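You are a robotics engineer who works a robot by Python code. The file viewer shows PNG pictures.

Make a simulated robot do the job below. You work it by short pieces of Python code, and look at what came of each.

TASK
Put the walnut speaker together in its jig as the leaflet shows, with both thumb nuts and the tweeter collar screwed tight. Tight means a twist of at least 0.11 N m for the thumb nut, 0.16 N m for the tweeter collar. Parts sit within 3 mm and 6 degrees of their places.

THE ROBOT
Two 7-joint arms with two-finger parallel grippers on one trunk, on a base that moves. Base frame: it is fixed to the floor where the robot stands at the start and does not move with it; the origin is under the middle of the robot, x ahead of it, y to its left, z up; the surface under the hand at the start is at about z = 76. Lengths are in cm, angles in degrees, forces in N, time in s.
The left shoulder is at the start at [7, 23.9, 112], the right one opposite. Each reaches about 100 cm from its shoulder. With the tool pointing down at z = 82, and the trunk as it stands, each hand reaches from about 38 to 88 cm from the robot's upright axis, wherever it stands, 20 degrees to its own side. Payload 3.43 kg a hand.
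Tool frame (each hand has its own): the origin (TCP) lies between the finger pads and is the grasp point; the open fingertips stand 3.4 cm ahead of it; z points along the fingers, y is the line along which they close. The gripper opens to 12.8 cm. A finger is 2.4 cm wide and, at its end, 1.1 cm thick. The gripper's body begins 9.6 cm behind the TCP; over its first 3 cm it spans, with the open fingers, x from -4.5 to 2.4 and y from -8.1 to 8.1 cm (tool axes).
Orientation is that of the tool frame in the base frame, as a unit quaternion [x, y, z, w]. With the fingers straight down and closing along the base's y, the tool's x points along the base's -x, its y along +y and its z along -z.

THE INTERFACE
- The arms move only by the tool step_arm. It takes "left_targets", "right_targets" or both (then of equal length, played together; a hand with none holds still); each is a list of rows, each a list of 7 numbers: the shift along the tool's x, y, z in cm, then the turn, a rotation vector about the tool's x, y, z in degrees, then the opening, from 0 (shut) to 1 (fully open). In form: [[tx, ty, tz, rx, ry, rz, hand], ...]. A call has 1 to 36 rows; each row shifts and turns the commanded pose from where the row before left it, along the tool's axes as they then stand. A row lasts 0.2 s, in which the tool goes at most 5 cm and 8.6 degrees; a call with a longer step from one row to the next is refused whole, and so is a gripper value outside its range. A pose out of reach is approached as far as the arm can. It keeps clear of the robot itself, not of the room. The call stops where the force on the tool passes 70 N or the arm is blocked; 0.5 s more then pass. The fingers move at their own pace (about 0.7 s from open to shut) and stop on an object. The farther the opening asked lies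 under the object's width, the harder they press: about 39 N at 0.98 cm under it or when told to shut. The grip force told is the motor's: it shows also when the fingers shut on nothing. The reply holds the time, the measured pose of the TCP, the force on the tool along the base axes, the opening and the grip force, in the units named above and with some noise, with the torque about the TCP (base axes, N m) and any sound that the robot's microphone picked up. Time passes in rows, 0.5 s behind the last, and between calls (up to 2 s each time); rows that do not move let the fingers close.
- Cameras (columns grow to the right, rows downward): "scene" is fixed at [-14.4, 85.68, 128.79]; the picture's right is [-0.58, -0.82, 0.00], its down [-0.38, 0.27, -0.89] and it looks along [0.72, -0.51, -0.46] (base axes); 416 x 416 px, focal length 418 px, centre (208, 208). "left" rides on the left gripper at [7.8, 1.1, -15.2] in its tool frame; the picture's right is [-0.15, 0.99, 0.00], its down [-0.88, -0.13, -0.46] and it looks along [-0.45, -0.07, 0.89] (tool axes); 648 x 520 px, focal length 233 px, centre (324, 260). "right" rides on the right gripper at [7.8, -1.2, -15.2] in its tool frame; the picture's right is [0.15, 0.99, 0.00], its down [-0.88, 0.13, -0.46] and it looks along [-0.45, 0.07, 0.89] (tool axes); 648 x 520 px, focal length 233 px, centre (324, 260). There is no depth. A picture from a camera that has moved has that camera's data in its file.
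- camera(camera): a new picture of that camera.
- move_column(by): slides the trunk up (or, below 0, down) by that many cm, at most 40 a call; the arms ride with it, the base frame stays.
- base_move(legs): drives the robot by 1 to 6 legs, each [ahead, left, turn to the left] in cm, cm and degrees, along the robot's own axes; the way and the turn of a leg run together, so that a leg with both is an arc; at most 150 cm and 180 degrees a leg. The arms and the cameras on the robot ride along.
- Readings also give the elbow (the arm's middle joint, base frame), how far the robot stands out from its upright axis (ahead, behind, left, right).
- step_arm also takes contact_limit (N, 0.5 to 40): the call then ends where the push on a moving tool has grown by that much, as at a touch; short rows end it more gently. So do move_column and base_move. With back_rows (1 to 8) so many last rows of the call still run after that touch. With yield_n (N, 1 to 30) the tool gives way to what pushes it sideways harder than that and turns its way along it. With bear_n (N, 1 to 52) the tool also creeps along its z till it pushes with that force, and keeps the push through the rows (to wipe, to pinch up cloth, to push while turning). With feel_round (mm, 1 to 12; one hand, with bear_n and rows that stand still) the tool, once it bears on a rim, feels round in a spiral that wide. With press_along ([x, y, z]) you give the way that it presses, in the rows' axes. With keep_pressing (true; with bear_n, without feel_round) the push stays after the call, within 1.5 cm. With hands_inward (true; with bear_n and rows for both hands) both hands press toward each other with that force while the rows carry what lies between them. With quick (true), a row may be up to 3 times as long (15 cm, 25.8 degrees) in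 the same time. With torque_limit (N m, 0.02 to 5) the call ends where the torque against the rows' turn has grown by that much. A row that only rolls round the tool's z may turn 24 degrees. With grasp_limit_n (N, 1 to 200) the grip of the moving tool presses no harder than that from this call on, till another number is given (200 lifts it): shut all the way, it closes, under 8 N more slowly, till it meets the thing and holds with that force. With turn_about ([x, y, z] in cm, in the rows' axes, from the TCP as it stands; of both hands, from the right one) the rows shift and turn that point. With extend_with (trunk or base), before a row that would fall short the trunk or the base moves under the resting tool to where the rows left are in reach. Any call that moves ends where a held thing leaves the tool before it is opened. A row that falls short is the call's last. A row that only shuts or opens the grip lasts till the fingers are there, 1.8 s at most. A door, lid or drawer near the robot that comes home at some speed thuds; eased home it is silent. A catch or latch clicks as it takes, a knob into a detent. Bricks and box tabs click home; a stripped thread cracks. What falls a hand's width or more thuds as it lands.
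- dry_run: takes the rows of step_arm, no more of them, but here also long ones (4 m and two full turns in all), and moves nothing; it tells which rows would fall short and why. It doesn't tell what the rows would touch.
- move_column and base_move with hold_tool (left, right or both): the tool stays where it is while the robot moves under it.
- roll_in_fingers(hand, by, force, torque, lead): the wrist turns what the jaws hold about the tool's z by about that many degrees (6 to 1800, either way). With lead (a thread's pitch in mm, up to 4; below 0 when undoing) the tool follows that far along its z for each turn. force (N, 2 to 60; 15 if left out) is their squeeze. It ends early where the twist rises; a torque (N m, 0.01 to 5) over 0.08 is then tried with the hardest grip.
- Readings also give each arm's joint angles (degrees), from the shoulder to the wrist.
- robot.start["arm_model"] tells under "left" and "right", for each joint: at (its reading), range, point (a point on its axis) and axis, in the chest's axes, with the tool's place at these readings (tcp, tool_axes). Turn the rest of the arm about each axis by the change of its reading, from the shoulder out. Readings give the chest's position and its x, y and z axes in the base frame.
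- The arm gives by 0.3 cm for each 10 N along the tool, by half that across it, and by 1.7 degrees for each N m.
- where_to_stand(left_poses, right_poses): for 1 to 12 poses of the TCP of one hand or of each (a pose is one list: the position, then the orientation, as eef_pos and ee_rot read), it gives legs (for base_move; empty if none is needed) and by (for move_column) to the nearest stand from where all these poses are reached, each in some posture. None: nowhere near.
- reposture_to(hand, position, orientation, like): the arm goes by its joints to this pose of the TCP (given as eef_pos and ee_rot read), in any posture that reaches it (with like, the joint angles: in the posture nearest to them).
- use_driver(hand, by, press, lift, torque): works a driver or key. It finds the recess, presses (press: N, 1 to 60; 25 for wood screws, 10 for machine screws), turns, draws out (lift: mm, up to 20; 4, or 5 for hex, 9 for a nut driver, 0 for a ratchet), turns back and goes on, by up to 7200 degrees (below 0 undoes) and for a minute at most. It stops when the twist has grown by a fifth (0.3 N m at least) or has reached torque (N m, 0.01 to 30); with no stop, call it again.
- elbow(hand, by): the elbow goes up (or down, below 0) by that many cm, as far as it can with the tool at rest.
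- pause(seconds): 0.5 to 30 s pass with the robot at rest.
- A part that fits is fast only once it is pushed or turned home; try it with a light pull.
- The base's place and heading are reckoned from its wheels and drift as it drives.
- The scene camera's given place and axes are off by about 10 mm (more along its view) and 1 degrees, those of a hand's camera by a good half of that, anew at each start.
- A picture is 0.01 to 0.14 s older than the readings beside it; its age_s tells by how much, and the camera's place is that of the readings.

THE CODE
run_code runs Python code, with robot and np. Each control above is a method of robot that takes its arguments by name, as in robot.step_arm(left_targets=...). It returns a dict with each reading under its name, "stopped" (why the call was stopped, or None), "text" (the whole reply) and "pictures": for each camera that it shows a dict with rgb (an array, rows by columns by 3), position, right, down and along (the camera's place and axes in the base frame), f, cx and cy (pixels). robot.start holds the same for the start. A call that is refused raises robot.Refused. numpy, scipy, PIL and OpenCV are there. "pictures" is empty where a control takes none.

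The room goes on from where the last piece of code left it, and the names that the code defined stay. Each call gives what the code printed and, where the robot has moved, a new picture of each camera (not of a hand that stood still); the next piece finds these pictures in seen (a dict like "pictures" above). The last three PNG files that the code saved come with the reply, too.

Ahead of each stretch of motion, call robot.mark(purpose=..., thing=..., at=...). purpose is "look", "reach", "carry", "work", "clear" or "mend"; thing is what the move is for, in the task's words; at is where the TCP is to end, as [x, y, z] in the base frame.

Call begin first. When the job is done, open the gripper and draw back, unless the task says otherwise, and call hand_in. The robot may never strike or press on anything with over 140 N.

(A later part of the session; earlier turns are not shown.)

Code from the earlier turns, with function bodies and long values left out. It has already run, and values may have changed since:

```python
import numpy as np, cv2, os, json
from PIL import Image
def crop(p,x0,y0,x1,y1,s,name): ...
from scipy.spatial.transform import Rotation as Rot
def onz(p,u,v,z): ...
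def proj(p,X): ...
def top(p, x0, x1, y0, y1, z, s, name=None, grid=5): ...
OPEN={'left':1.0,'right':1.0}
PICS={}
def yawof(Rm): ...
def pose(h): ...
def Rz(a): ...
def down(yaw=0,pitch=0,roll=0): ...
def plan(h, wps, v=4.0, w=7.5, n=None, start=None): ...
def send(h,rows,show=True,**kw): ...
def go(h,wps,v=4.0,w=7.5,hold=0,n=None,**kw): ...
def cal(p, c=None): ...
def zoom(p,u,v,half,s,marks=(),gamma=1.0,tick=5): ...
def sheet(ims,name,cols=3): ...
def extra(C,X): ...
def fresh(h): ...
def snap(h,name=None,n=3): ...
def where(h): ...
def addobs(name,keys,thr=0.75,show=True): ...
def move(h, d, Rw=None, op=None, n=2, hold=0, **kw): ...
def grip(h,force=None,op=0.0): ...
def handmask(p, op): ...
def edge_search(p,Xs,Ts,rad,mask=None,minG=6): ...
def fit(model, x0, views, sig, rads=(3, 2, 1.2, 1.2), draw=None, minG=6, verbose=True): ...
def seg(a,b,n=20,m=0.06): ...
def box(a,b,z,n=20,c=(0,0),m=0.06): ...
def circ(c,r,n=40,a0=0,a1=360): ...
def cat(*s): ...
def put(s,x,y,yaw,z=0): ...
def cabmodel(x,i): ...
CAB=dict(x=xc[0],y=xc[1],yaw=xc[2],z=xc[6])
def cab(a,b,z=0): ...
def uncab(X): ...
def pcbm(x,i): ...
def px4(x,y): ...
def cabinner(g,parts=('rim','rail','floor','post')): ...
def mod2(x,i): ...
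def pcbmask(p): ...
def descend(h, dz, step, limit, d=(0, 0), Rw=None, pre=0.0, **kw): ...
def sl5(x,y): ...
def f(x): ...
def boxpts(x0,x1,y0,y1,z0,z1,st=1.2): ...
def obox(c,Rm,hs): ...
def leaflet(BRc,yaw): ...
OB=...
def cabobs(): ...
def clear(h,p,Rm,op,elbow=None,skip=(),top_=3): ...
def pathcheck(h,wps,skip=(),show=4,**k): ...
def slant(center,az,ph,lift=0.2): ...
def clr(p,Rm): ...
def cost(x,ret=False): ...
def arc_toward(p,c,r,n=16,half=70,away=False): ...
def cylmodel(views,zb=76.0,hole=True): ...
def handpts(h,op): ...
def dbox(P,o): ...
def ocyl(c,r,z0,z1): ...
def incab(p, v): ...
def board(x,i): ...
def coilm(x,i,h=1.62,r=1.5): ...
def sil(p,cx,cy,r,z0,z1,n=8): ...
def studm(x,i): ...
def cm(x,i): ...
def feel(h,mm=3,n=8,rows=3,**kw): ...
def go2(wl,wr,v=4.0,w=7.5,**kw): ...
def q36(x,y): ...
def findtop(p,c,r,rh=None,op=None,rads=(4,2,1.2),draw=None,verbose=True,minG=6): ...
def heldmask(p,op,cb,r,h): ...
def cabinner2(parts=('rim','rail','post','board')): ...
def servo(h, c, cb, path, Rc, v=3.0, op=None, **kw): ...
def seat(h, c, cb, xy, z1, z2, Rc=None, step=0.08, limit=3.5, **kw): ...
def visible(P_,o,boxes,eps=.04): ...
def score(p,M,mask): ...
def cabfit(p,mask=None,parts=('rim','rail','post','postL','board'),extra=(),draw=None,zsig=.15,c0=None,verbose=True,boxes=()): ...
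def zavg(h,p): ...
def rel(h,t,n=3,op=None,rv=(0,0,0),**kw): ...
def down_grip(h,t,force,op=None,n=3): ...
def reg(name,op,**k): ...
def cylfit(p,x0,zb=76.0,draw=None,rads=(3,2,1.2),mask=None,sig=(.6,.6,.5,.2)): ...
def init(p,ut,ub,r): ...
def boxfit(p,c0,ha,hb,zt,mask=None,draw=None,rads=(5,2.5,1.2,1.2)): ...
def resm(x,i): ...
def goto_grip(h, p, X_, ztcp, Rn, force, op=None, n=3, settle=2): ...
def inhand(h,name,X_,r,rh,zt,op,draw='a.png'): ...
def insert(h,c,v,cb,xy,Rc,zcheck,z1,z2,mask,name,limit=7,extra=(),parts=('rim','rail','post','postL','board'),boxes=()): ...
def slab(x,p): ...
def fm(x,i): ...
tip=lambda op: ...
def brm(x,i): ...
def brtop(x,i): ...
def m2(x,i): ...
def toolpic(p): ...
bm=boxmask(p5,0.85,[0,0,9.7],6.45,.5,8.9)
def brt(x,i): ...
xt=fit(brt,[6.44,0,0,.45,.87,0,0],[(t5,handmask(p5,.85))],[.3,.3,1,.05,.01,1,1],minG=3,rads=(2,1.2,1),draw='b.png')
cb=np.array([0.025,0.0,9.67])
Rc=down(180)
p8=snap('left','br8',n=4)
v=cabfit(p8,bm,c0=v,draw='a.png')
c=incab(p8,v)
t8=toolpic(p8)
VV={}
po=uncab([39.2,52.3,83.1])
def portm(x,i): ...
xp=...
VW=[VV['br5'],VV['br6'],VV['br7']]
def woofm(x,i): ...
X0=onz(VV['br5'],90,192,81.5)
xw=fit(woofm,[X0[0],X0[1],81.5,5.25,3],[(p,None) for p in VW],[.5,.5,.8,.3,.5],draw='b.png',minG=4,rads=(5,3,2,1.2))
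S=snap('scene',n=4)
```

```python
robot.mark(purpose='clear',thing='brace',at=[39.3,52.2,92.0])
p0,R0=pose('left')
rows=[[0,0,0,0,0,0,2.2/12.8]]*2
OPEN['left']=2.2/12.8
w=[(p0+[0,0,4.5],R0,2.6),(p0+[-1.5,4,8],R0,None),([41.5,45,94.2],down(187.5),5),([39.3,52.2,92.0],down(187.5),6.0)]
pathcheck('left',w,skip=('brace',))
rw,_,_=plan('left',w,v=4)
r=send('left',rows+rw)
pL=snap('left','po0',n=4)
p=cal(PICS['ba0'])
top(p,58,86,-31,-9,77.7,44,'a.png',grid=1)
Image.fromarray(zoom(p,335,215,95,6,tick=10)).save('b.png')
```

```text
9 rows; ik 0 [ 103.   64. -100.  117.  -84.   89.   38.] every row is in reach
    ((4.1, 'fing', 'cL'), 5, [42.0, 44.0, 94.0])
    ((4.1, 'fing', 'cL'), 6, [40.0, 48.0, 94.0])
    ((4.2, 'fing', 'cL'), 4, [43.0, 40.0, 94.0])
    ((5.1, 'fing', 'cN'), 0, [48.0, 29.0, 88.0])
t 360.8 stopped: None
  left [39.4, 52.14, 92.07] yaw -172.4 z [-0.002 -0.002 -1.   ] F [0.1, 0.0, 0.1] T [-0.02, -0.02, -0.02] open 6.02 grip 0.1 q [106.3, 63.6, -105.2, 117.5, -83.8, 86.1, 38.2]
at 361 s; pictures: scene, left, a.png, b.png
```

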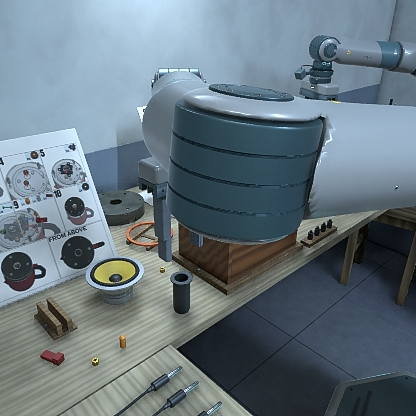

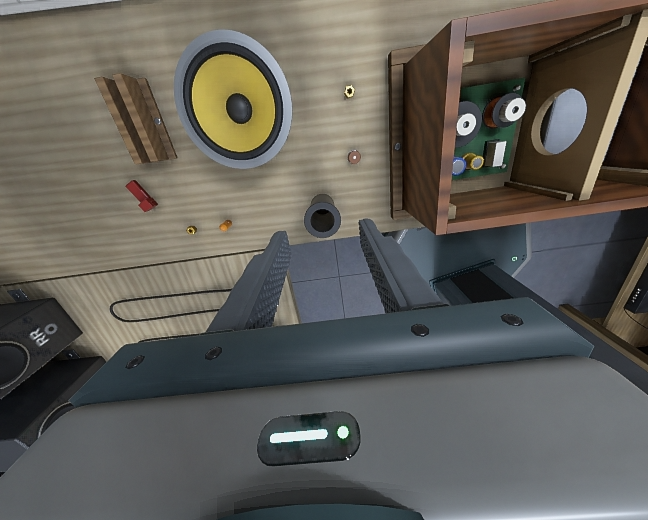

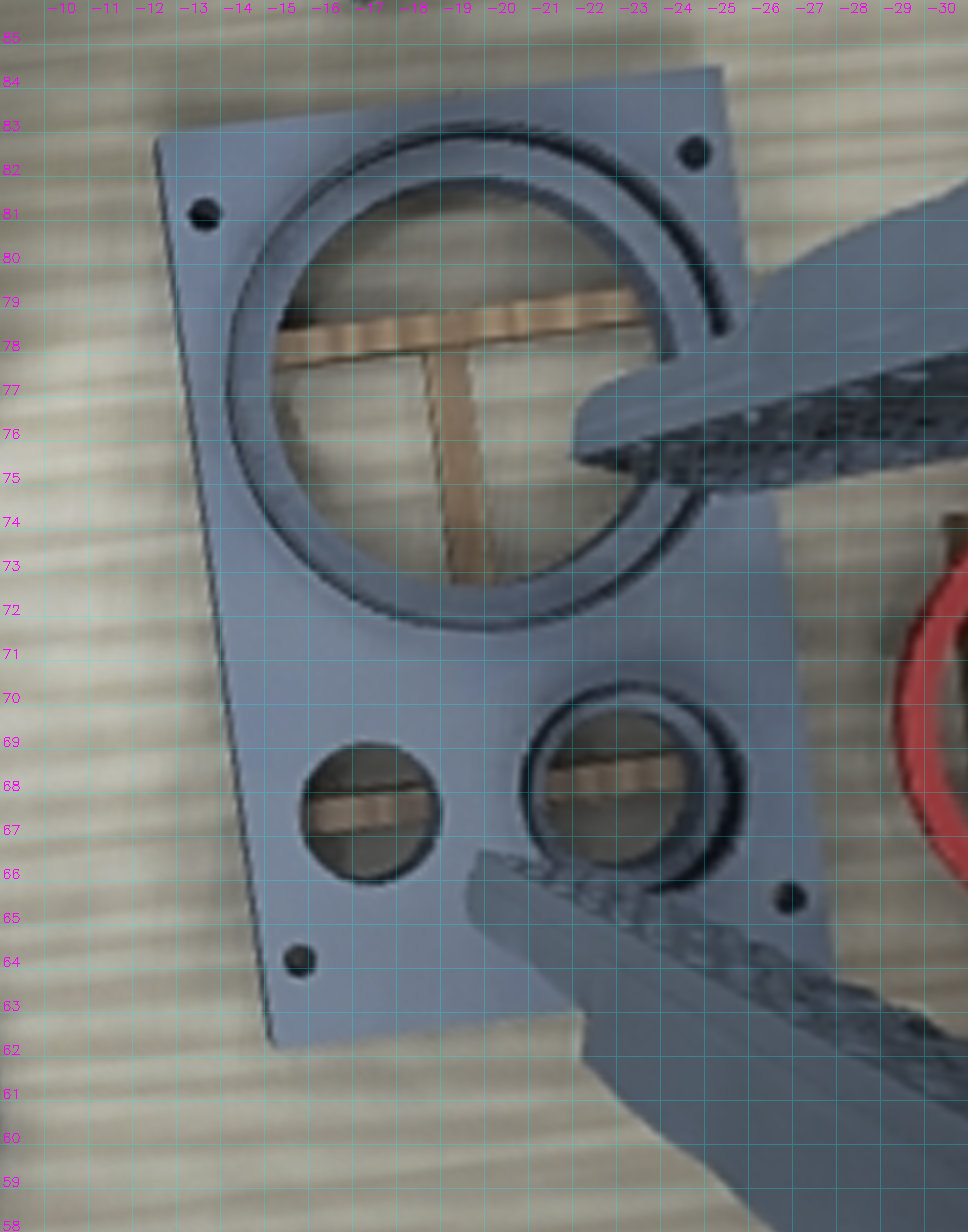

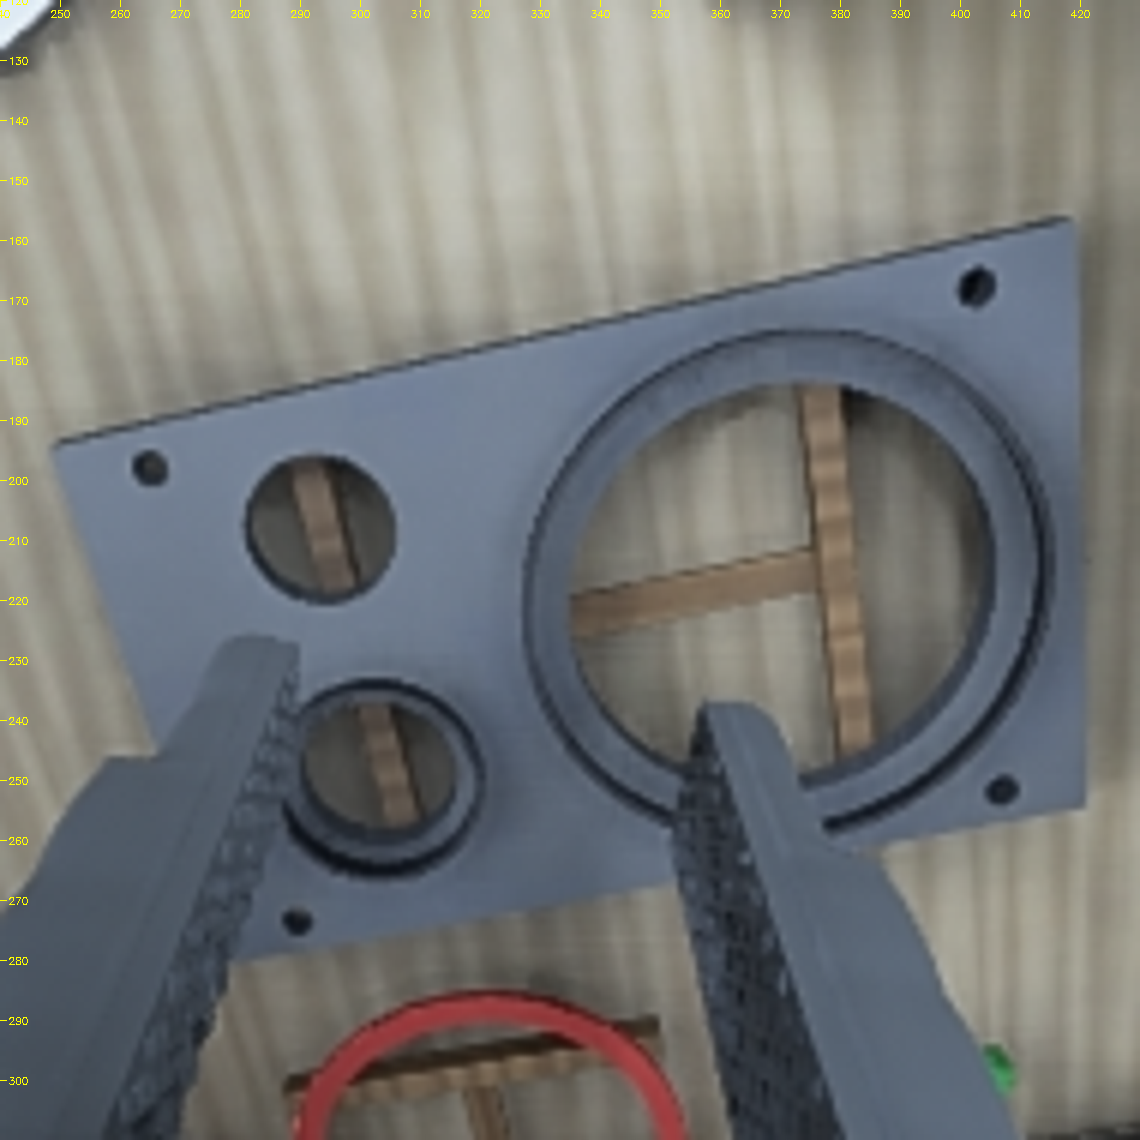

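```python
pB=cal(PICS['ba0']);hmB=handmask(pB,5.6)
# baffle in the cabinet's own axes; z=0 is its top face
def bafflat(g):
    ha,hb,bw,rw,ap,bp,rp,ag,bg,rg=g[:10]
    return cat(box(ha,hb,0,24),circ((0,bw,0),rw,48),circ((ap,bp,0),rp,24),*[circ((s*ag,t*bg,0),rg,8) for s in(1,-1) for t in(1,-1)])
def tob(X,x): return Rz(-x[2])@(np.array(X)-[x[0],x[1],x[3]])
x0=[73.4,-20.1,-82.4,77.7]
for nm,uv in dict(port=(293.4,208.2),woof=(370.3,217.8),g1=(265,198),g2=(402.7,167.6),g3=(407,251.5),g4=(289.5,273.5),tw=(304,248)).items(): print(nm,tob(onz(pB,*uv,77.7),x0).round(2))
xf=fit(lambda x,i:put(bafflat(x[4:]),*x[:4]),x0+[6.44,10.44,4.0,4.6,-3.6,-5.5,1.6,5.6,8.55,.36],[(pB,hmB)],[.5,.5,2,.5,.001,.2,.3,.3,.3,.3,.2,.2,.2,.1],draw='a.png',minG=4,rads=(3,2,1.2,1.2))
top(incab(pB,xf[:4]),-8,8,-12,12,0,52,'b.png',grid=1)
```

```text
port [-3.48 -5.48  0.  ]
woof [-0.13  3.98  0.  ]
g1 [-5.48 -8.6   0.  ]
g2 [-5.4   8.49  0.  ]
g3 [5.81 8.41 0.  ]
g4 [ 5.73 -8.66  0.  ]
tw [ 2.21 -5.55  0.  ]
fit [73.316, -20.083, -82.823, 78.272, 6.44, 10.305, 3.929, 4.557, -3.494, -5.327, 1.586, 5.497, 8.378, 0.342] n 174 med|e| 0.12
at 361 s; pictures: a.png, b.png
```

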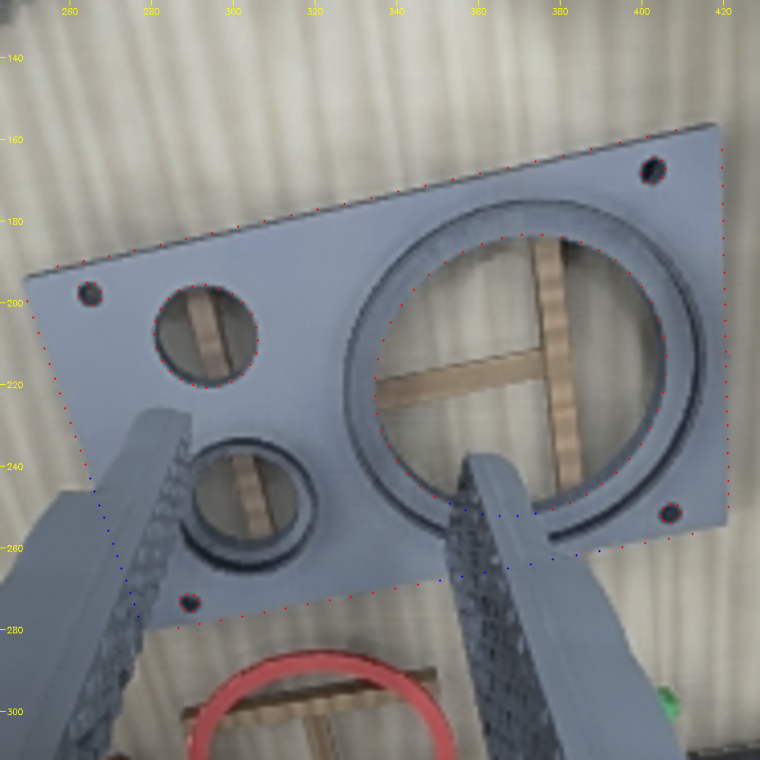

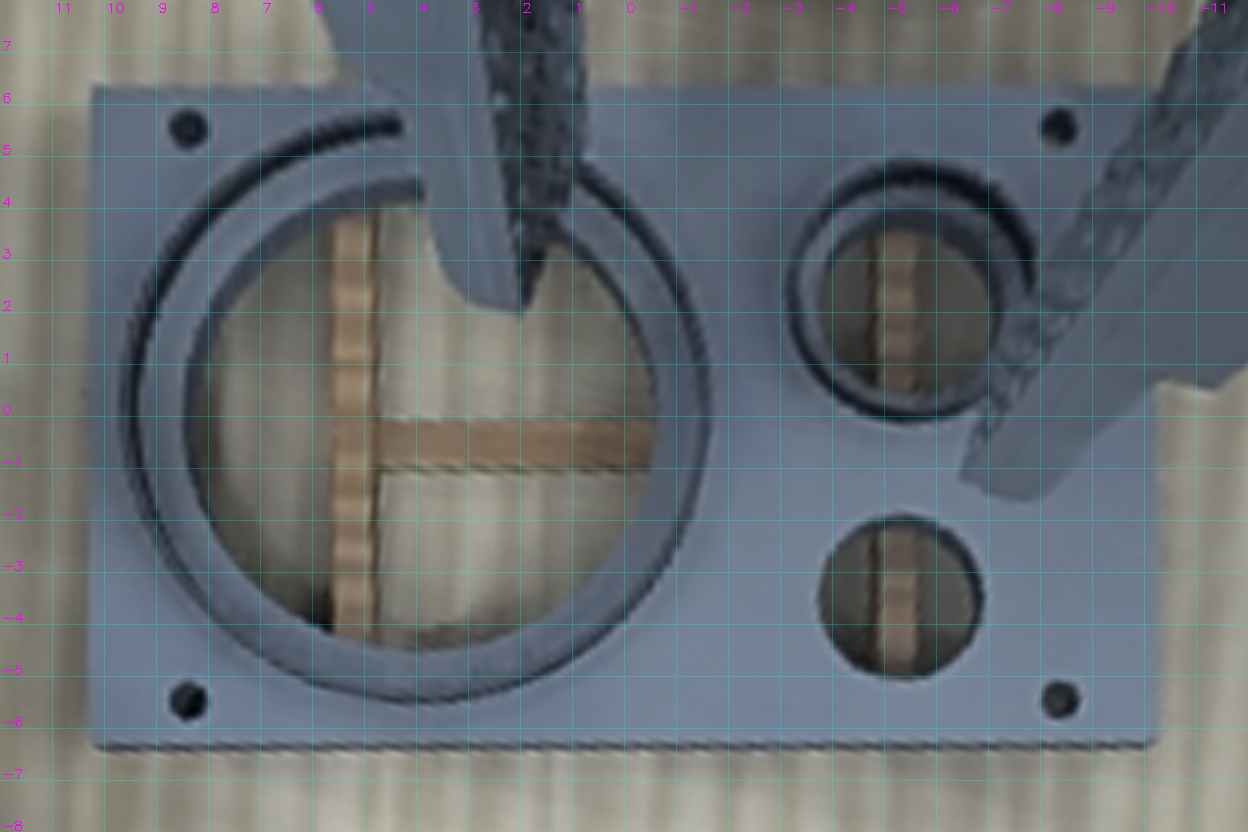

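```python
def arc_away(p,c,r,n,half):
    d=np.array(c[:2])-np.array(p['position'][:2]);a=np.degrees(np.arctan2(d[1],d[0]));return circ(c,r,n,a-half,a+half)
def arc_to(p,c,r,n,half):
    d=np.array(p['position'][:2])-np.array(c[:2]);a=np.degrees(np.arctan2(d[1],d[0]));return circ(c,r,n,a-half,a+half)
def bm2(x,i):
    ha,hb,bw,rw,ap,bp,rp,ag,bg,rg,th,at,bt,rt=x[4:];q=incab(pB,x[:4])
    S_=cat(seg((ha,hb,0),(ha,-hb,0),24),seg((ha,hb,0),(-ha,hb,0),16),seg((ha,-hb,0),(-ha,-hb,0),16),seg((-ha,hb,-th),(-ha,-hb,-th),24),
           arc_to(q,(0,bw,0),rw,24,80),arc_away(q,(0,bw,-th),rw,24,65),arc_to(q,(ap,bp,0),rp,12,80),arc_away(q,(ap,bp,-th),rp,12,65),arc_away(q,(at,bt,-th),rt,12,65),arc_to(q,(at,bt,0),rt,8,50),
           *[circ((s*ag,t*bg,0),rg,10) for s in(1,-1) for t in(1,-1)])
    return put(S_,*x[:4])
xf2=fit(bm2,[73.33,-20.2,-82.8,77.9,6.44,10.44,4.0,4.6,-3.6,-5.4,1.6,5.6,8.5,.35,1.0,2.2,-5.4,1.75],[(pB,hmB)],[.5,.5,2,.5,.05,.001,.3,.3,.3,.3,.2,.2,.2,.1,.3,.3,.3,.2],draw='a.png',minG=4,rads=(1.5,1.2,1.0))
q=incab(pB,xf2[:4]);print(q['position'])
top(q,-1.5,6,-9.5,-1.5,0,110,'b.png',grid=1)
```

```text
fit [73.334, -20.236, -82.756, 77.891, 6.428, 10.44, 3.988, 4.612, -3.577, -5.389, 1.601, 5.577, 8.49, 0.348, 0.962, 2.193, -5.595, 1.813] n 183 med|e| 0.08
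[-10.33430694  -0.09906525  29.29084095]
at 361 s; pictures: a.png, b.png
```

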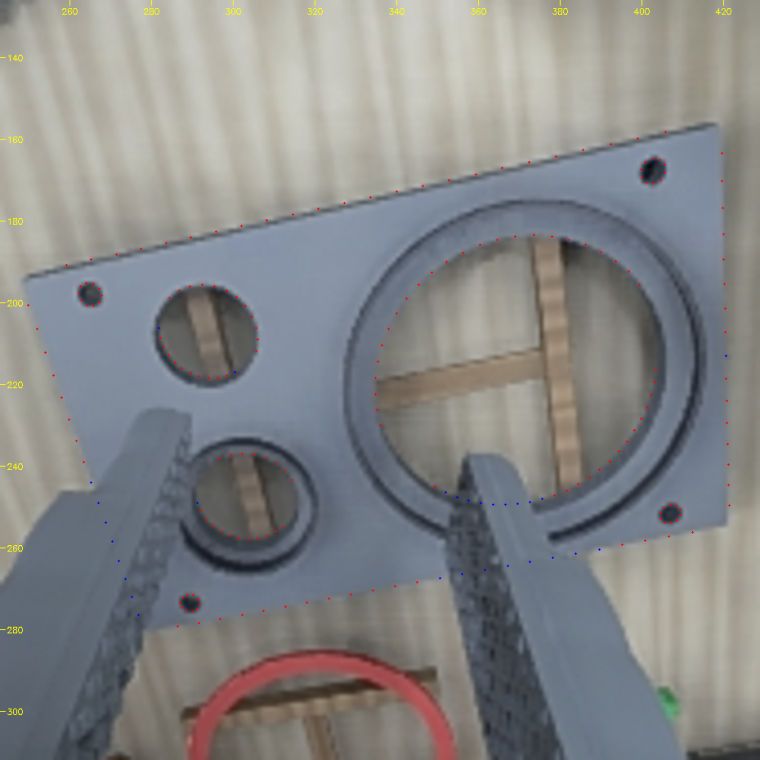

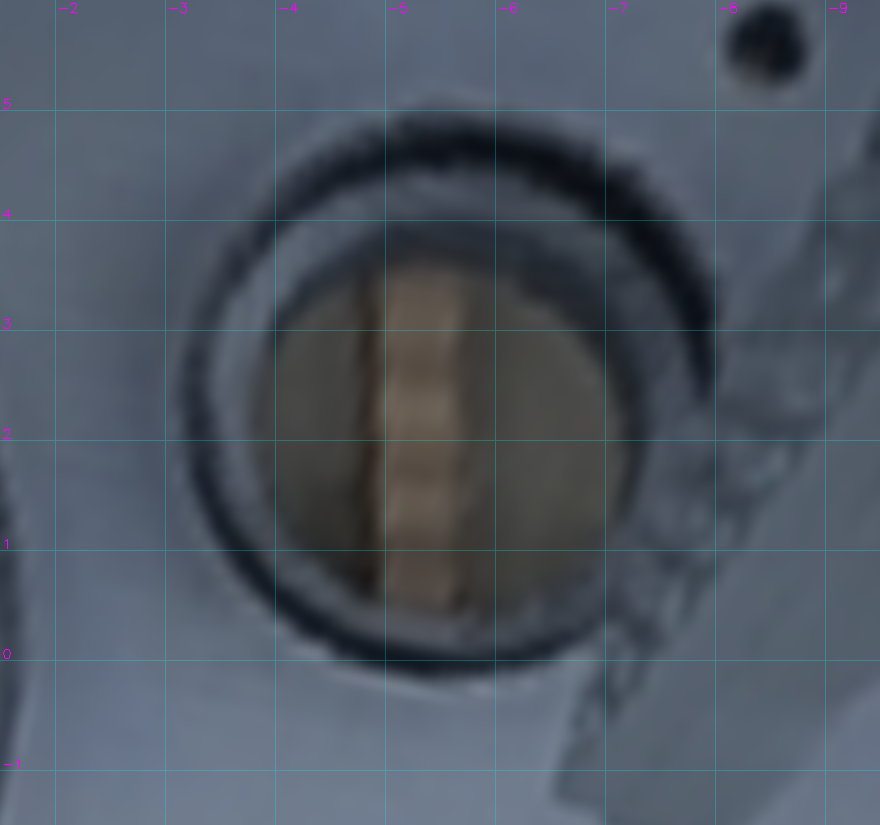

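```python
BF=dict(ha=6.435,hb=10.44,W=(0,4.0),rw=4.61,P=(-3.59,-5.4),rp=1.6,T=(2.2,-5.6),rt=1.8,ag=5.59,bg=8.495,rg=.35,th=.97)
def bafedges(o,parts=('out','W','P','T','peg')):
    # o: camera in the baffle's frame (z=0 top face)
    q={'position':o};ha,hb,th=BF['ha'],BF['hb'],BF['th'];S_=[]
    if 'out' in parts:
        for s in(1,-1):
            z=-th if s*o[0]>ha else 0;S_.append(seg((s*ha,hb,z),(s*ha,-hb,z),24))
            z=-th if s*o[1]>hb else 0;S_.append(seg((ha,s*hb,z),(-ha,s*hb,z),16))
    if 'W' in parts: S_+=[arc_to(q,(*BF['W'],0),BF['rw'],24,70),arc_away(q,(*BF['W'],-th),BF['rw'],24,60)]
    if 'P' in parts: S_+=[arc_to(q,(*BF['P'],0),BF['rp'],12,80),arc_away(q,(*BF['P'],-th),BF['rp'],10,55)]
    if 'T' in parts: S_+=[arc_away(q,(*BF['T'],-th),BF['rt'],10,55)]
    if 'peg' in parts: S_+=[circ((s*BF['ag'],t*BF['bg'],0),BF['rg'],10) for s in(1,-1) for t in(1,-1)]
    return cat(*S_)
def baffit(p,x0,mask,parts=('out','W','P','T','peg'),draw=None,zsig=.3,rads=(4,2,1.2,1.0)):
    M=bafedges(incab(p,x0)['position'],parts)
    return fit(lambda x,i:put(M,*x),x0,[(p,mask)],[.6,.6,2,zsig],minG=4,rads=rads,draw=draw)
vb=baffit(pB,xf2[:4],hmB);c=incab(pB,vb)
W_,P_=np.array(BF['W']),np.array(BF['P']);d=(P_-W_)/np.linalg.norm(P_-W_);Gp=W_+d*6.725;psi=np.degrees(np.arctan2(d[0],-d[1]));print(Gp,psi)
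tg=Rz(vb[2])@np.r_[Gp,0]+[vb[0],vb[1],80.45]
robot.mark(purpose='reach',thing='baffle',at=tg.round(1).tolist())
servo('right',c,np.zeros(3),[(*Gp,4.2)],down(psi),v=3,op=5.6)
p=snap('right','ba1',n=4);vb=baffit(p,vb,handmask(p,5.6),draw='a.png');c=incab(p,vb);print(c['tcp'],yawof(c['R']),c['R'][:,2])
```

```text
fit [73.334, -20.245, -82.743, 77.869] n 172 med|e| 0.10
[-2.3993483  -2.28241616] -20.90260148352606
t 362.2 stopped: None
  right [70.66, -18.03, 82.12] yaw -103.4 z [ 0.002 -0.003 -1.   ] F [-0.3, -0.3, -0.6] T [-0.03, -0.01, 0.0] open 5.58 grip 0.0 q [80.0, 65.6, -87.2, 109.6, -96.3, 85.4, -10.3]
fit [73.281, -20.12, -82.653, 77.991] n 163 med|e| 0.15
[-2.44534768 -2.22204166  4.21370244] -20.816046796522713 [-0.00102089  0.00156041 -0.99999826]
at 362 s; pictures: scene, right, a.png
```

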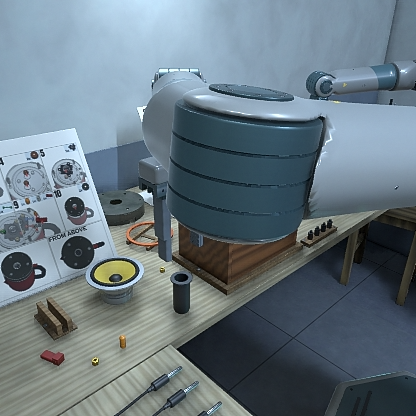

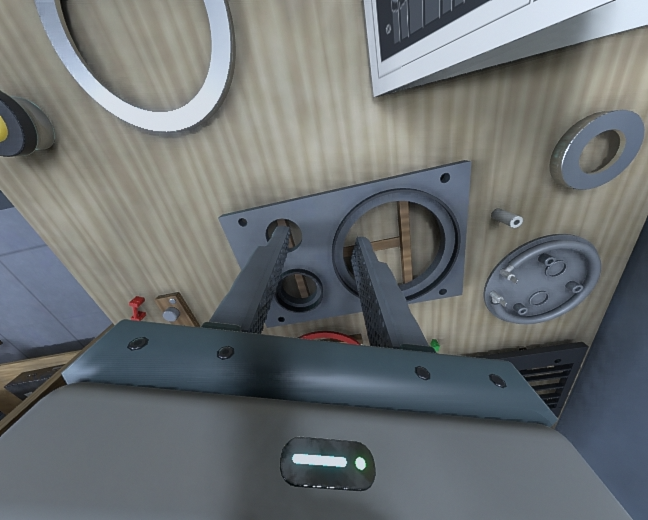

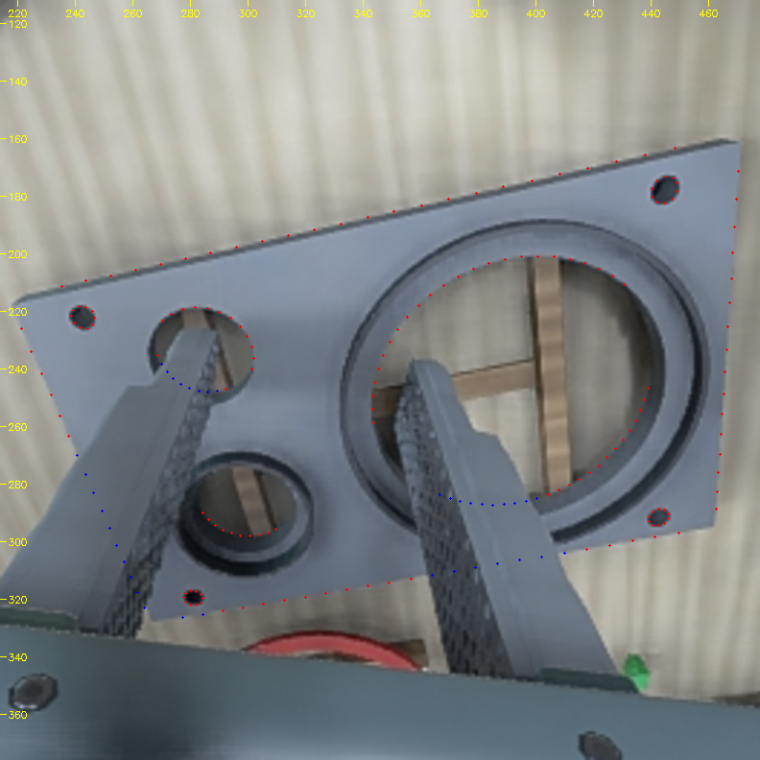

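```python
r=seat('right',c,np.zeros(3),Gp,3.55,2.55,Rc=down(psi),step=.25,limit=3)
p=snap('right','ba2',n=2);vb=baffit(p,vb,handmask(p,5.6));c=incab(p,vb);print(c['tcp'],yawof(c['R']))
if c['tcp'][2]<2.8:
    r=grip('right',38)
    p=snap('right','ba3',n=4);vb=baffit(p,vb,handmask(p,4.5),draw='a.png');c=incab(p,vb);print(c['tcp'],yawof(c['R']),c['R'][:,2])
```

```text
t 363.8 stopped: None
  right [70.69, -17.99, 80.44] yaw -103.4 z [ 0.002 -0.003 -1.   ] F [-0.3, 0.2, 0.6] T [-0.05, -0.03, 0.0] open 5.58 grip 0.0 q [78.4, 65.4, -87.7, 109.2, -97.6, 83.7, -10.3]
fit [73.186, -20.328, -82.804, 77.913] n 136 med|e| 0.15
[-2.44972694 -2.26165201  2.55871614] -20.80662756347834
t 364.7 stopped: None
  right [70.66, -18.03, 80.43] yaw -103.4 z [ 0.002 -0.003 -1.   ] F [-0.4, 0.6, 0.2] T [0.0, -0.06, 0.04] open 4.31 grip 38.6 q [78.4, 65.4, -87.7, 109.3, -97.6, 83.7, -10.3]
fit [73.184, -20.355, -82.965, 77.908] n 136 med|e| 0.15
[-2.44096895 -2.30361107  2.55490861] -20.586665854536093 [ 2.12087204e-04  2.45829631e-03 -9.99996956e-01]
at 365 s; pictures: scene, right, a.png
```

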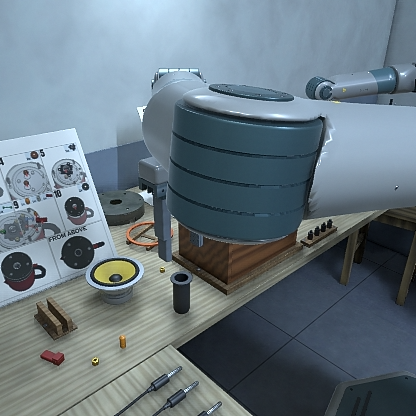

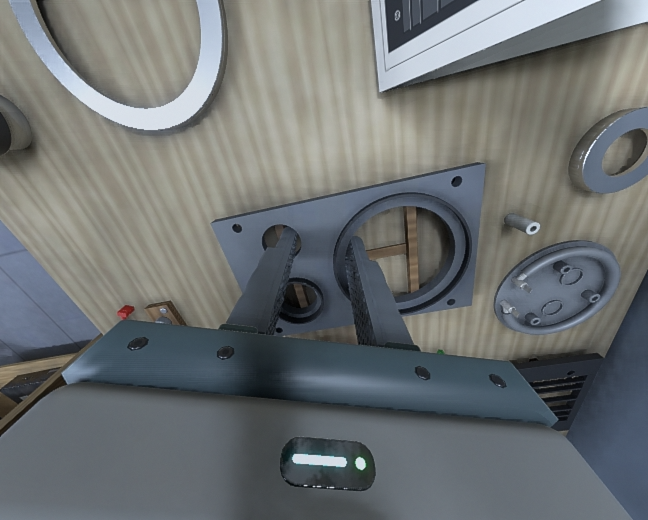

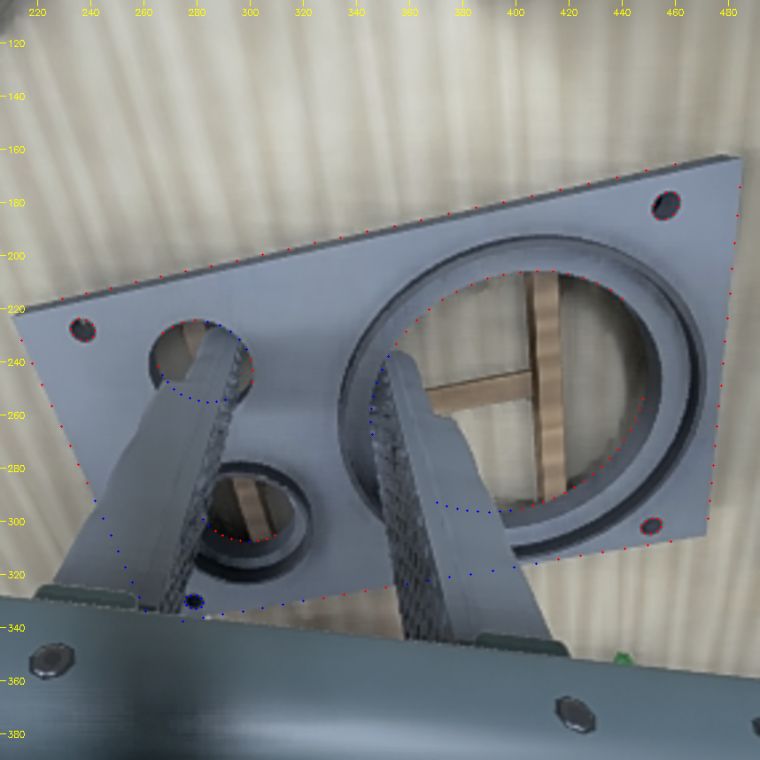

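```python
def obdist(Pts,o):
    if len(o)==3:
        q=np.abs((Pts-o[0])@o[1])-o[2]
    else:
        d_=Pts-o[0];q=np.stack([np.linalg.norm(d_[:,:2],axis=1)-o[1],np.abs(d_[:,2])-o[2]],1)
    return (np.linalg.norm(np.maximum(q,0),axis=1)+np.minimum(q.max(1),0)).min()
def heldcheck(h,wps,Pt,skip=(),**k):
    rows,ps,Rs=plan(h,wps,**k);res={}
    for i,(a,b) in enumerate(zip(ps,Rs)):
        Q=a+Pt@b.T
        for n,o in OB.items():
            if n in skip: continue
            d_=obdist(Q,o)
            if n not in res or d_<res[n][0]: res[n]=(round(float(d_),1),i)
    print(sorted(res.items(),key=lambda t:t[1])[:5])
OB.pop('brace')
HB=(c['tcp'].copy(),c['R'].copy())   # tool in the baffle's frame
Pt=(np.vstack([box(6.44,10.44,z,12,m=0)[0] for z in(0,-1)])-HB[0])@HB[1]
Tb=cab(HB[0][0],HB[0][1],91.7);Rb=Rz(CAB['yaw'])@HB[1];print(Tb,yawof(Rb))
p0,R0=pose('right')
w=[(p0+[0,0,3.5],R0,None),(p0+[-4,1.5,9],down(-98),None),([56,-2,94],down(-62),None),([47.5,19,93.5],down(-24),None),(Tb,down(yawof(Rb)),None)]
pathcheck('right',w);heldcheck('right',w,Pt)
```

```text
[45.67832514 28.64933678 91.7       ] -13.136665854536092
17 rows; ik 0 [ 104.    1. -100.   99.  -77.   78.  -49.] every row is in reach
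    ((3.0, 'fing', 'cN'), 16, [46.0, 29.0, 92.0])
    ((3.1, 'fing', 'cN'), 15, [46.0, 27.0, 92.0])
    ((3.2, 'fing', 'cR'), 13, [47.0, 21.0, 93.0])
    ((3.6, 'fing', 'cN'), 14, [46.0, 25.0, 93.0])
[('cN', (1.3, 16)), ('cF', (1.3, 16)), ('cL', (1.3, 16)), ('cR', (1.4, 16)), ('sleaf', (4.5, 2))]
at 365 s; pictures: scene
```

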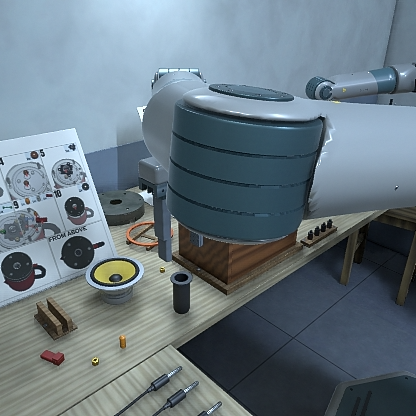

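```python
robot.mark(purpose='carry',thing='baffle',at=cab(HB[0][0],HB[0][1],89.25).round(1).tolist())
r=go('right',[(p0+[-0.3,0,4.0],R0,None)],v=1.6)
def bafinhand(p,H0,mask,draw=None,parts=('out','W','P','T','peg'),rads=(3,2,1.2,1.0)):
    # pose of the held baffle: returns the tool's place and axes in the baffle's frame
    t=toolpic(p);o=H0[0]+H0[1]@t['position'];M=bafedges(o,parts)
    def m(x,i):
        Rm=Rot.from_rotvec(np.radians(x[3:])).as_matrix()@H0[1];return (M[0]-H0[0]-x[:3])@Rm,M[1]@Rm
    x=fit(m,np.zeros(6),[(t,mask)],[.3,.3,.3,3,3,3],minG=4,rads=rads,draw=draw)
    return H0[0]+x[:3],Rot.from_rotvec(np.radians(x[3:])).as_matrix()@H0[1]
hmb=handmask(p,4.35)
H3=bafinhand(cal(PICS['ba3']),HB,hmb)
p=snap('right','ba4',n=4);H4=bafinhand(p,HB,hmb,draw='a.png')
```

```text
t 365.9 stopped: None
  right [70.44, -18.01, 84.42] yaw -103.4 z [ 0.  0. -1.] F [-0.3, -0.2, -0.2] T [0.04, 0.01, 0.0] open 4.31 grip 39.0 q [81.4, 66.1, -85.5, 110.9, -94.6, 88.0, -9.8]
fit [-0.006, 0.015, 0.003, -0.12, -0.1, -0.033] n 138 med|e| 0.16
fit [0.0, 0.003, -0.006, -0.032, -0.037, -0.007] n 137 med|e| 0.15
at 366 s; pictures: scene, right, a.png
```

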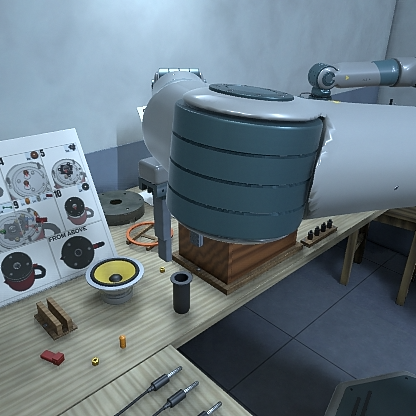

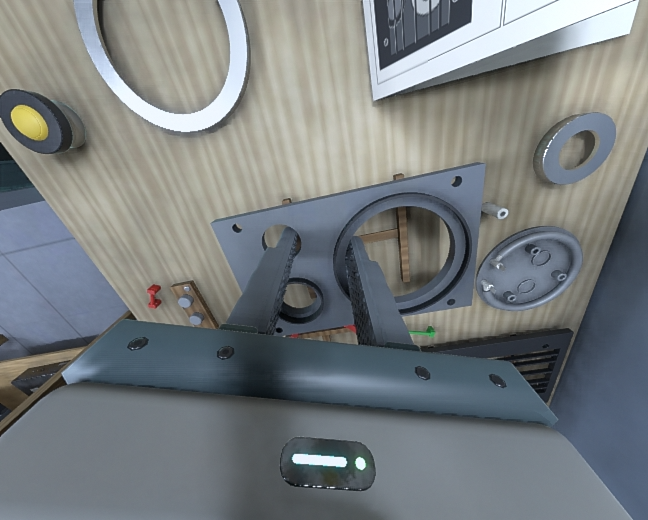

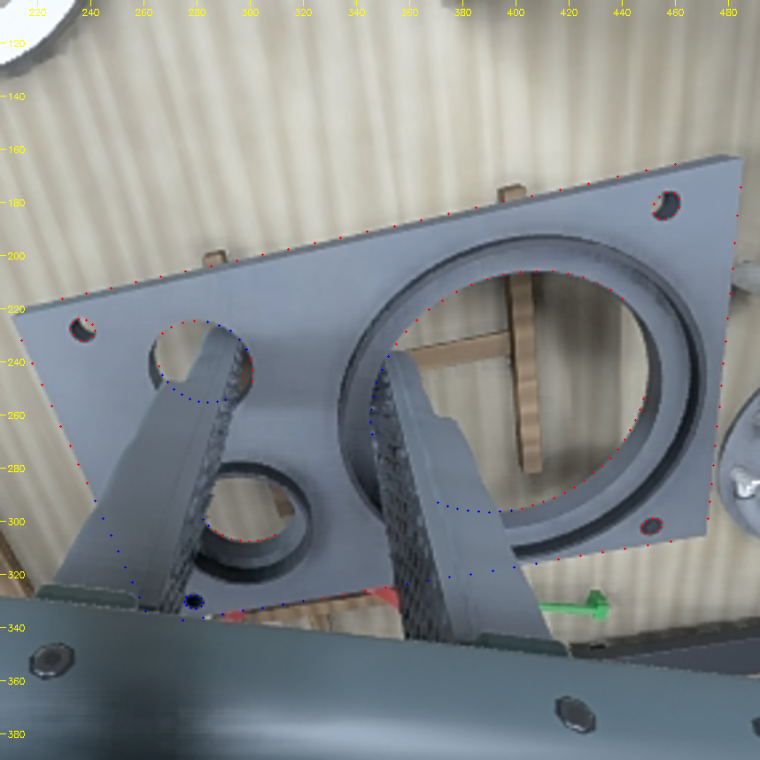

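```python
w=[(p0+[-4,1.5,9],down(-98),None),([56,-2,94],down(-62),None),([47.5,19,93.5],down(-24),None),(Tb,down(yawof(Rb)),None)]
r=go('right',w,v=3.6,w=6.5)
p=snap('right','ba5',n=4);H5=bafinhand(p,HB,hmb,parts=('out','peg'),draw='a.png')
crop(p,150,80,560,380,3,'b.png')
pl=snap('left','ba5L',n=3);crop(pl,380,0,648,260,4,'c.png')
```

```text
t 370.1 stopped: None
  right [45.76, 28.92, 91.26] yaw -13.2 z [ 0.001 -0.01  -1.   ] F [-0.2, -0.3, -1.8] T [-0.02, 0.01, -0.01] open 4.31 grip 38.5 q [90.6, 1.0, -85.7, 99.4, -88.7, 94.8, -46.3]
fit [-0.004, 0.034, 0.003, -0.251, -0.275, -0.045] n 87 med|e| 0.12
at 370 s; pictures: scene, right, a.png, b.png, c.png
```

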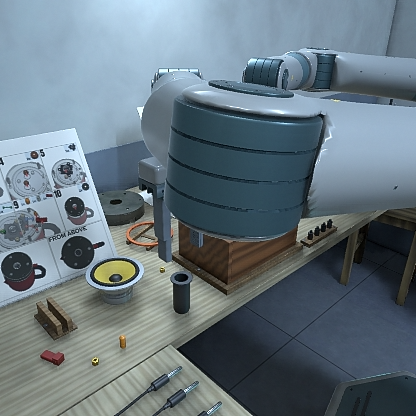

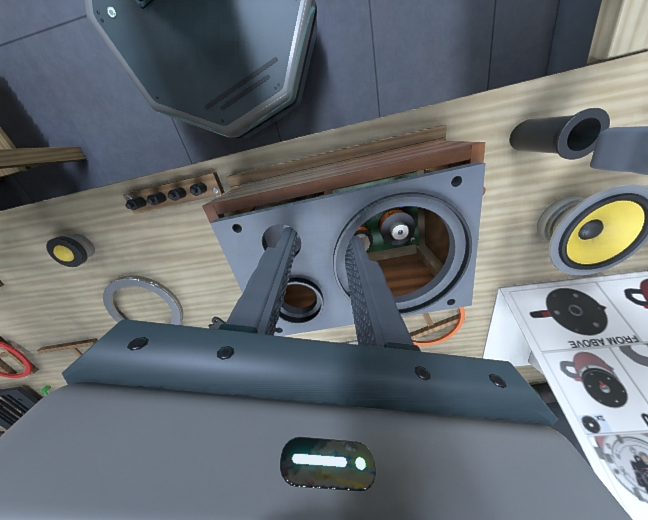

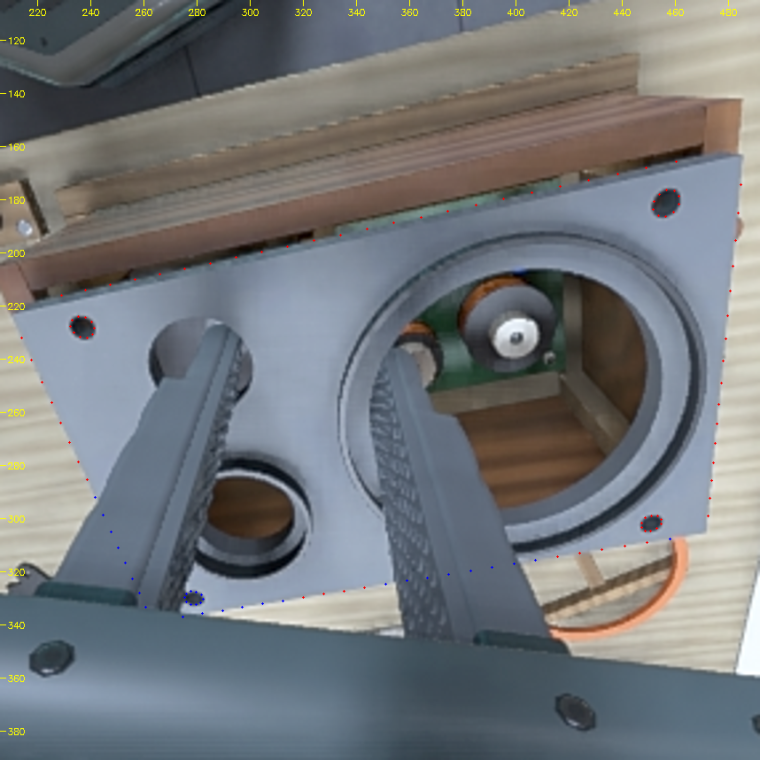

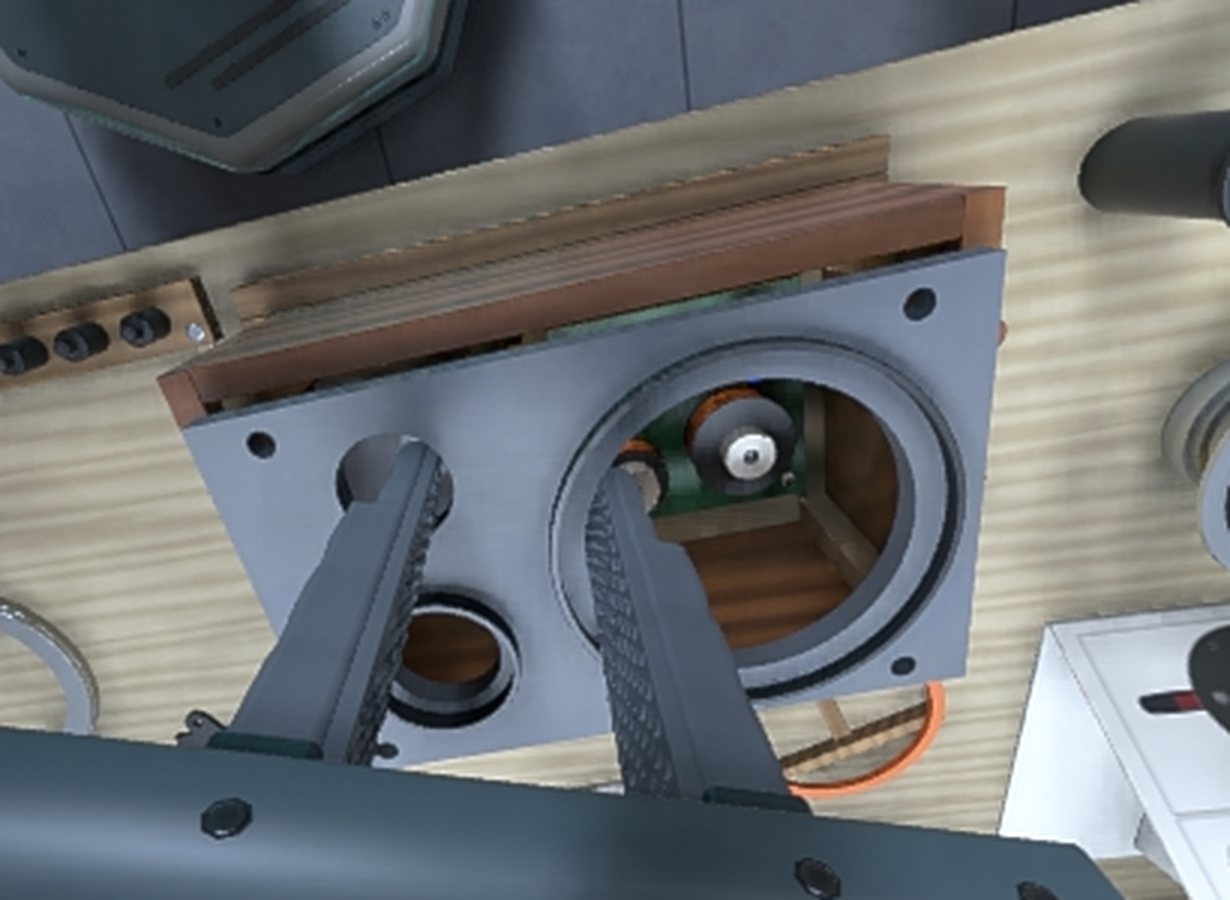

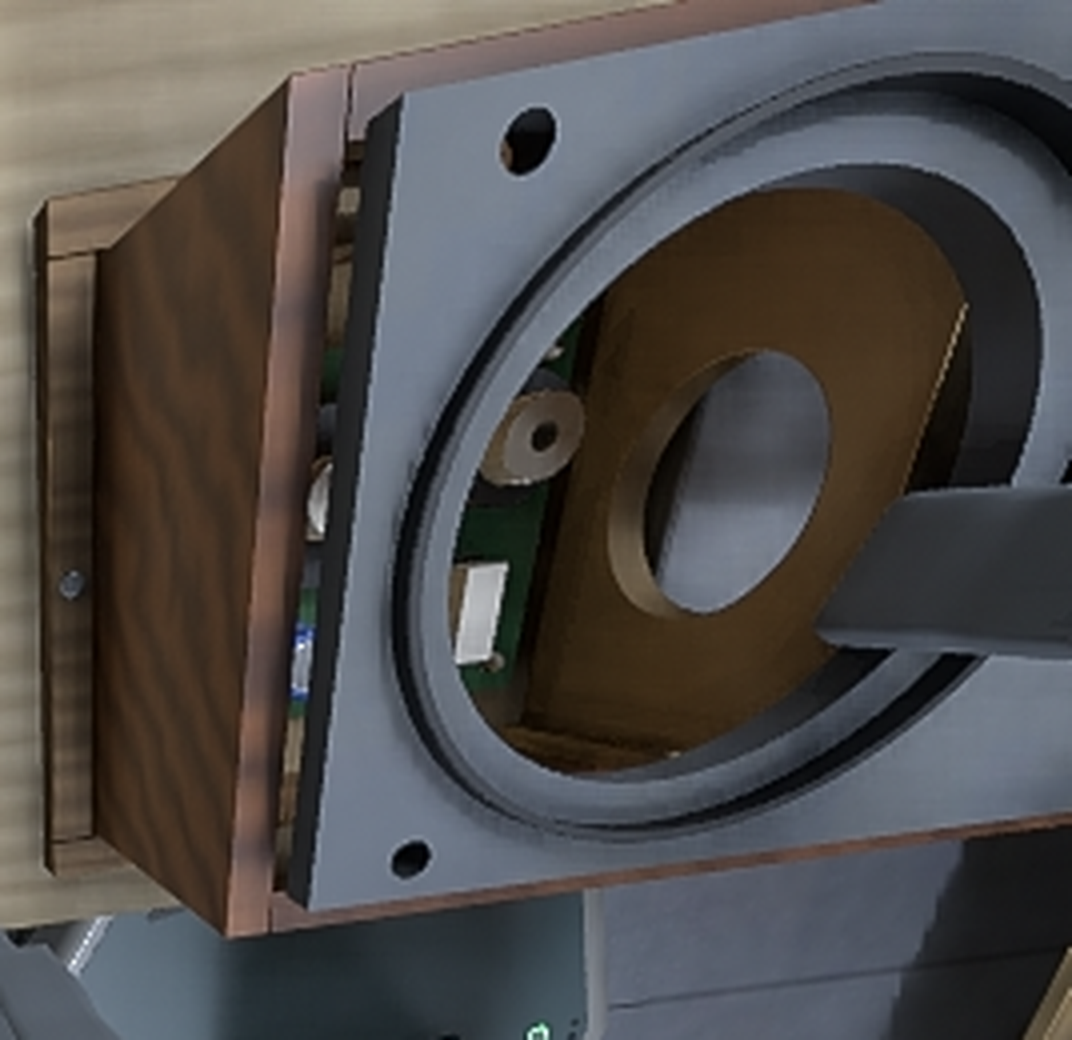

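```python
def polymask(p,P_,m=None,grow=2):
    m=np.zeros((520,648),np.uint8) if m is None else m.astype(np.uint8);k=np.zeros_like(m)
    cv2.fillConvexPoly(k,cv2.convexHull(np.clip(proj(p,P_),-3000,3000).round().astype(np.int32)),1)
    if grow: k=cv2.dilate(k,np.ones((2*grow+1,2*grow+1),np.uint8))
    return (m|k)>0
BC=np.vstack([box(6.44,10.44,z,2,m=0)[0] for z in(0,-.97)])
def rimedges(o,n=40):
    S_=[box(7.5,11.5,86.8,n,m=.01),box(6.5,10.5,86.8,n,m=.01)]
    for s in(1,-1):
        for t in(1,-1):
            if (s*o[0]>7.5)!=(t*o[1]>11.5): S_.append(seg((s*7.5,t*11.5,86.6),(s*7.5,t*11.5,79),12))
        for t in(1,-1): S_.append(seg((s*6.55,t*10.5,86.8),(s*7.45,t*10.5,86.8),4,.2))
    return cat(*S_)
def rimfit(p,v0,mask,draw=None,zsig=.15,extra=(),rads=(3,2,1.2,1.0),verbose=True):
    M=cat(rimedges(incab(p,v0)['position']),*extra)
    return fit(lambda x,i:put(M,*x),v0,[(p,mask)],[1,1,1,zsig],minG=4,rads=rads,draw=draw,verbose=verbose)
def baf_in_cab(c,H=HB):
    Rm=c['R']@H[1].T;return c['tcp']-Rm@H[0],Rm
mR=polymask(toolpic(p),(BC-HB[0])@HB[1],hmb,1)
v0=np.array([47.8,31.25,7.45,0.]);print(proj(incab(p,v0),np.array([[-7.5,11.5,86.8],[-7.5,-11.5,86.8]])))
vR=rimfit(p,v0,mR,draw='a.png',rads=(5,3,2,1.2,1));cR=incab(p,vR);tB,RB=baf_in_cab(cR);print('right cam:',tB.round(3),np.degrees(Rot.from_matrix(RB).as_rotvec()).round(2))
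vL0=cabfit(cal(PICS['po0']),handmask(pl,6),parts=('rim',),verbose=True)
cL=incab(pl,vL0);mL=polymask(cL,BC@RB.T+tB,handmask(pl,6),2)
vL=rimfit(pl,vL0,mL,draw='b.png');cL=incab(pl,vL)
def bafL(cL,tB,RB,draw=None):
    o=RB.T@(cL['position']-tB);M=cat(bafedges(o,('out','peg')),seg((6.435,10.44,0),(-6.435,10.44,0),16),circ((0,4,0),4.61,40))
    def m(x,i): Rm=Rot.from_rotvec(np.radians(x[3:])).as_matrix()@RB;return M[0]@Rm.T+tB+x[:3],M[1]@Rm.T
    x=fit(m,np.zeros(6),[(cL,None)],[.4,.4,.2,.3,.3,.5],minG=4,rads=(4,2,1.2,1),draw=draw,verbose=False)
    Rm=Rot.from_rotvec(np.radians(x[3:])).as_matrix()@RB;print('left cam:',(tB+x[:3]).round(3),np.degrees(Rot.from_matrix(Rm).as_rotvec()).round(2));return tB+x[:3],Rm
tL,RL=bafL(cL,tB,RB,'c.png')
```

```text
[[484.58367743 141.04802586]
 [201.56011298 205.28774116]]
fit [47.85, 31.292, 7.404, 0.08] n 109 med|e| 0.22
right cam: [8.6000e-02 1.6600e-01 8.8677e+01] [-0.9   0.12 -0.11]
fit [47.674, 31.283, 7.525, 0.063] n 105 med|e| 0.14
fit [47.664, 31.291, 7.431, 0.067] n 153 med|e| 0.21
left cam: [ 0.096  0.236 88.822] [-0.96 -0.15  0.12]
at 370 s; pictures: a.png, b.png, c.png
```

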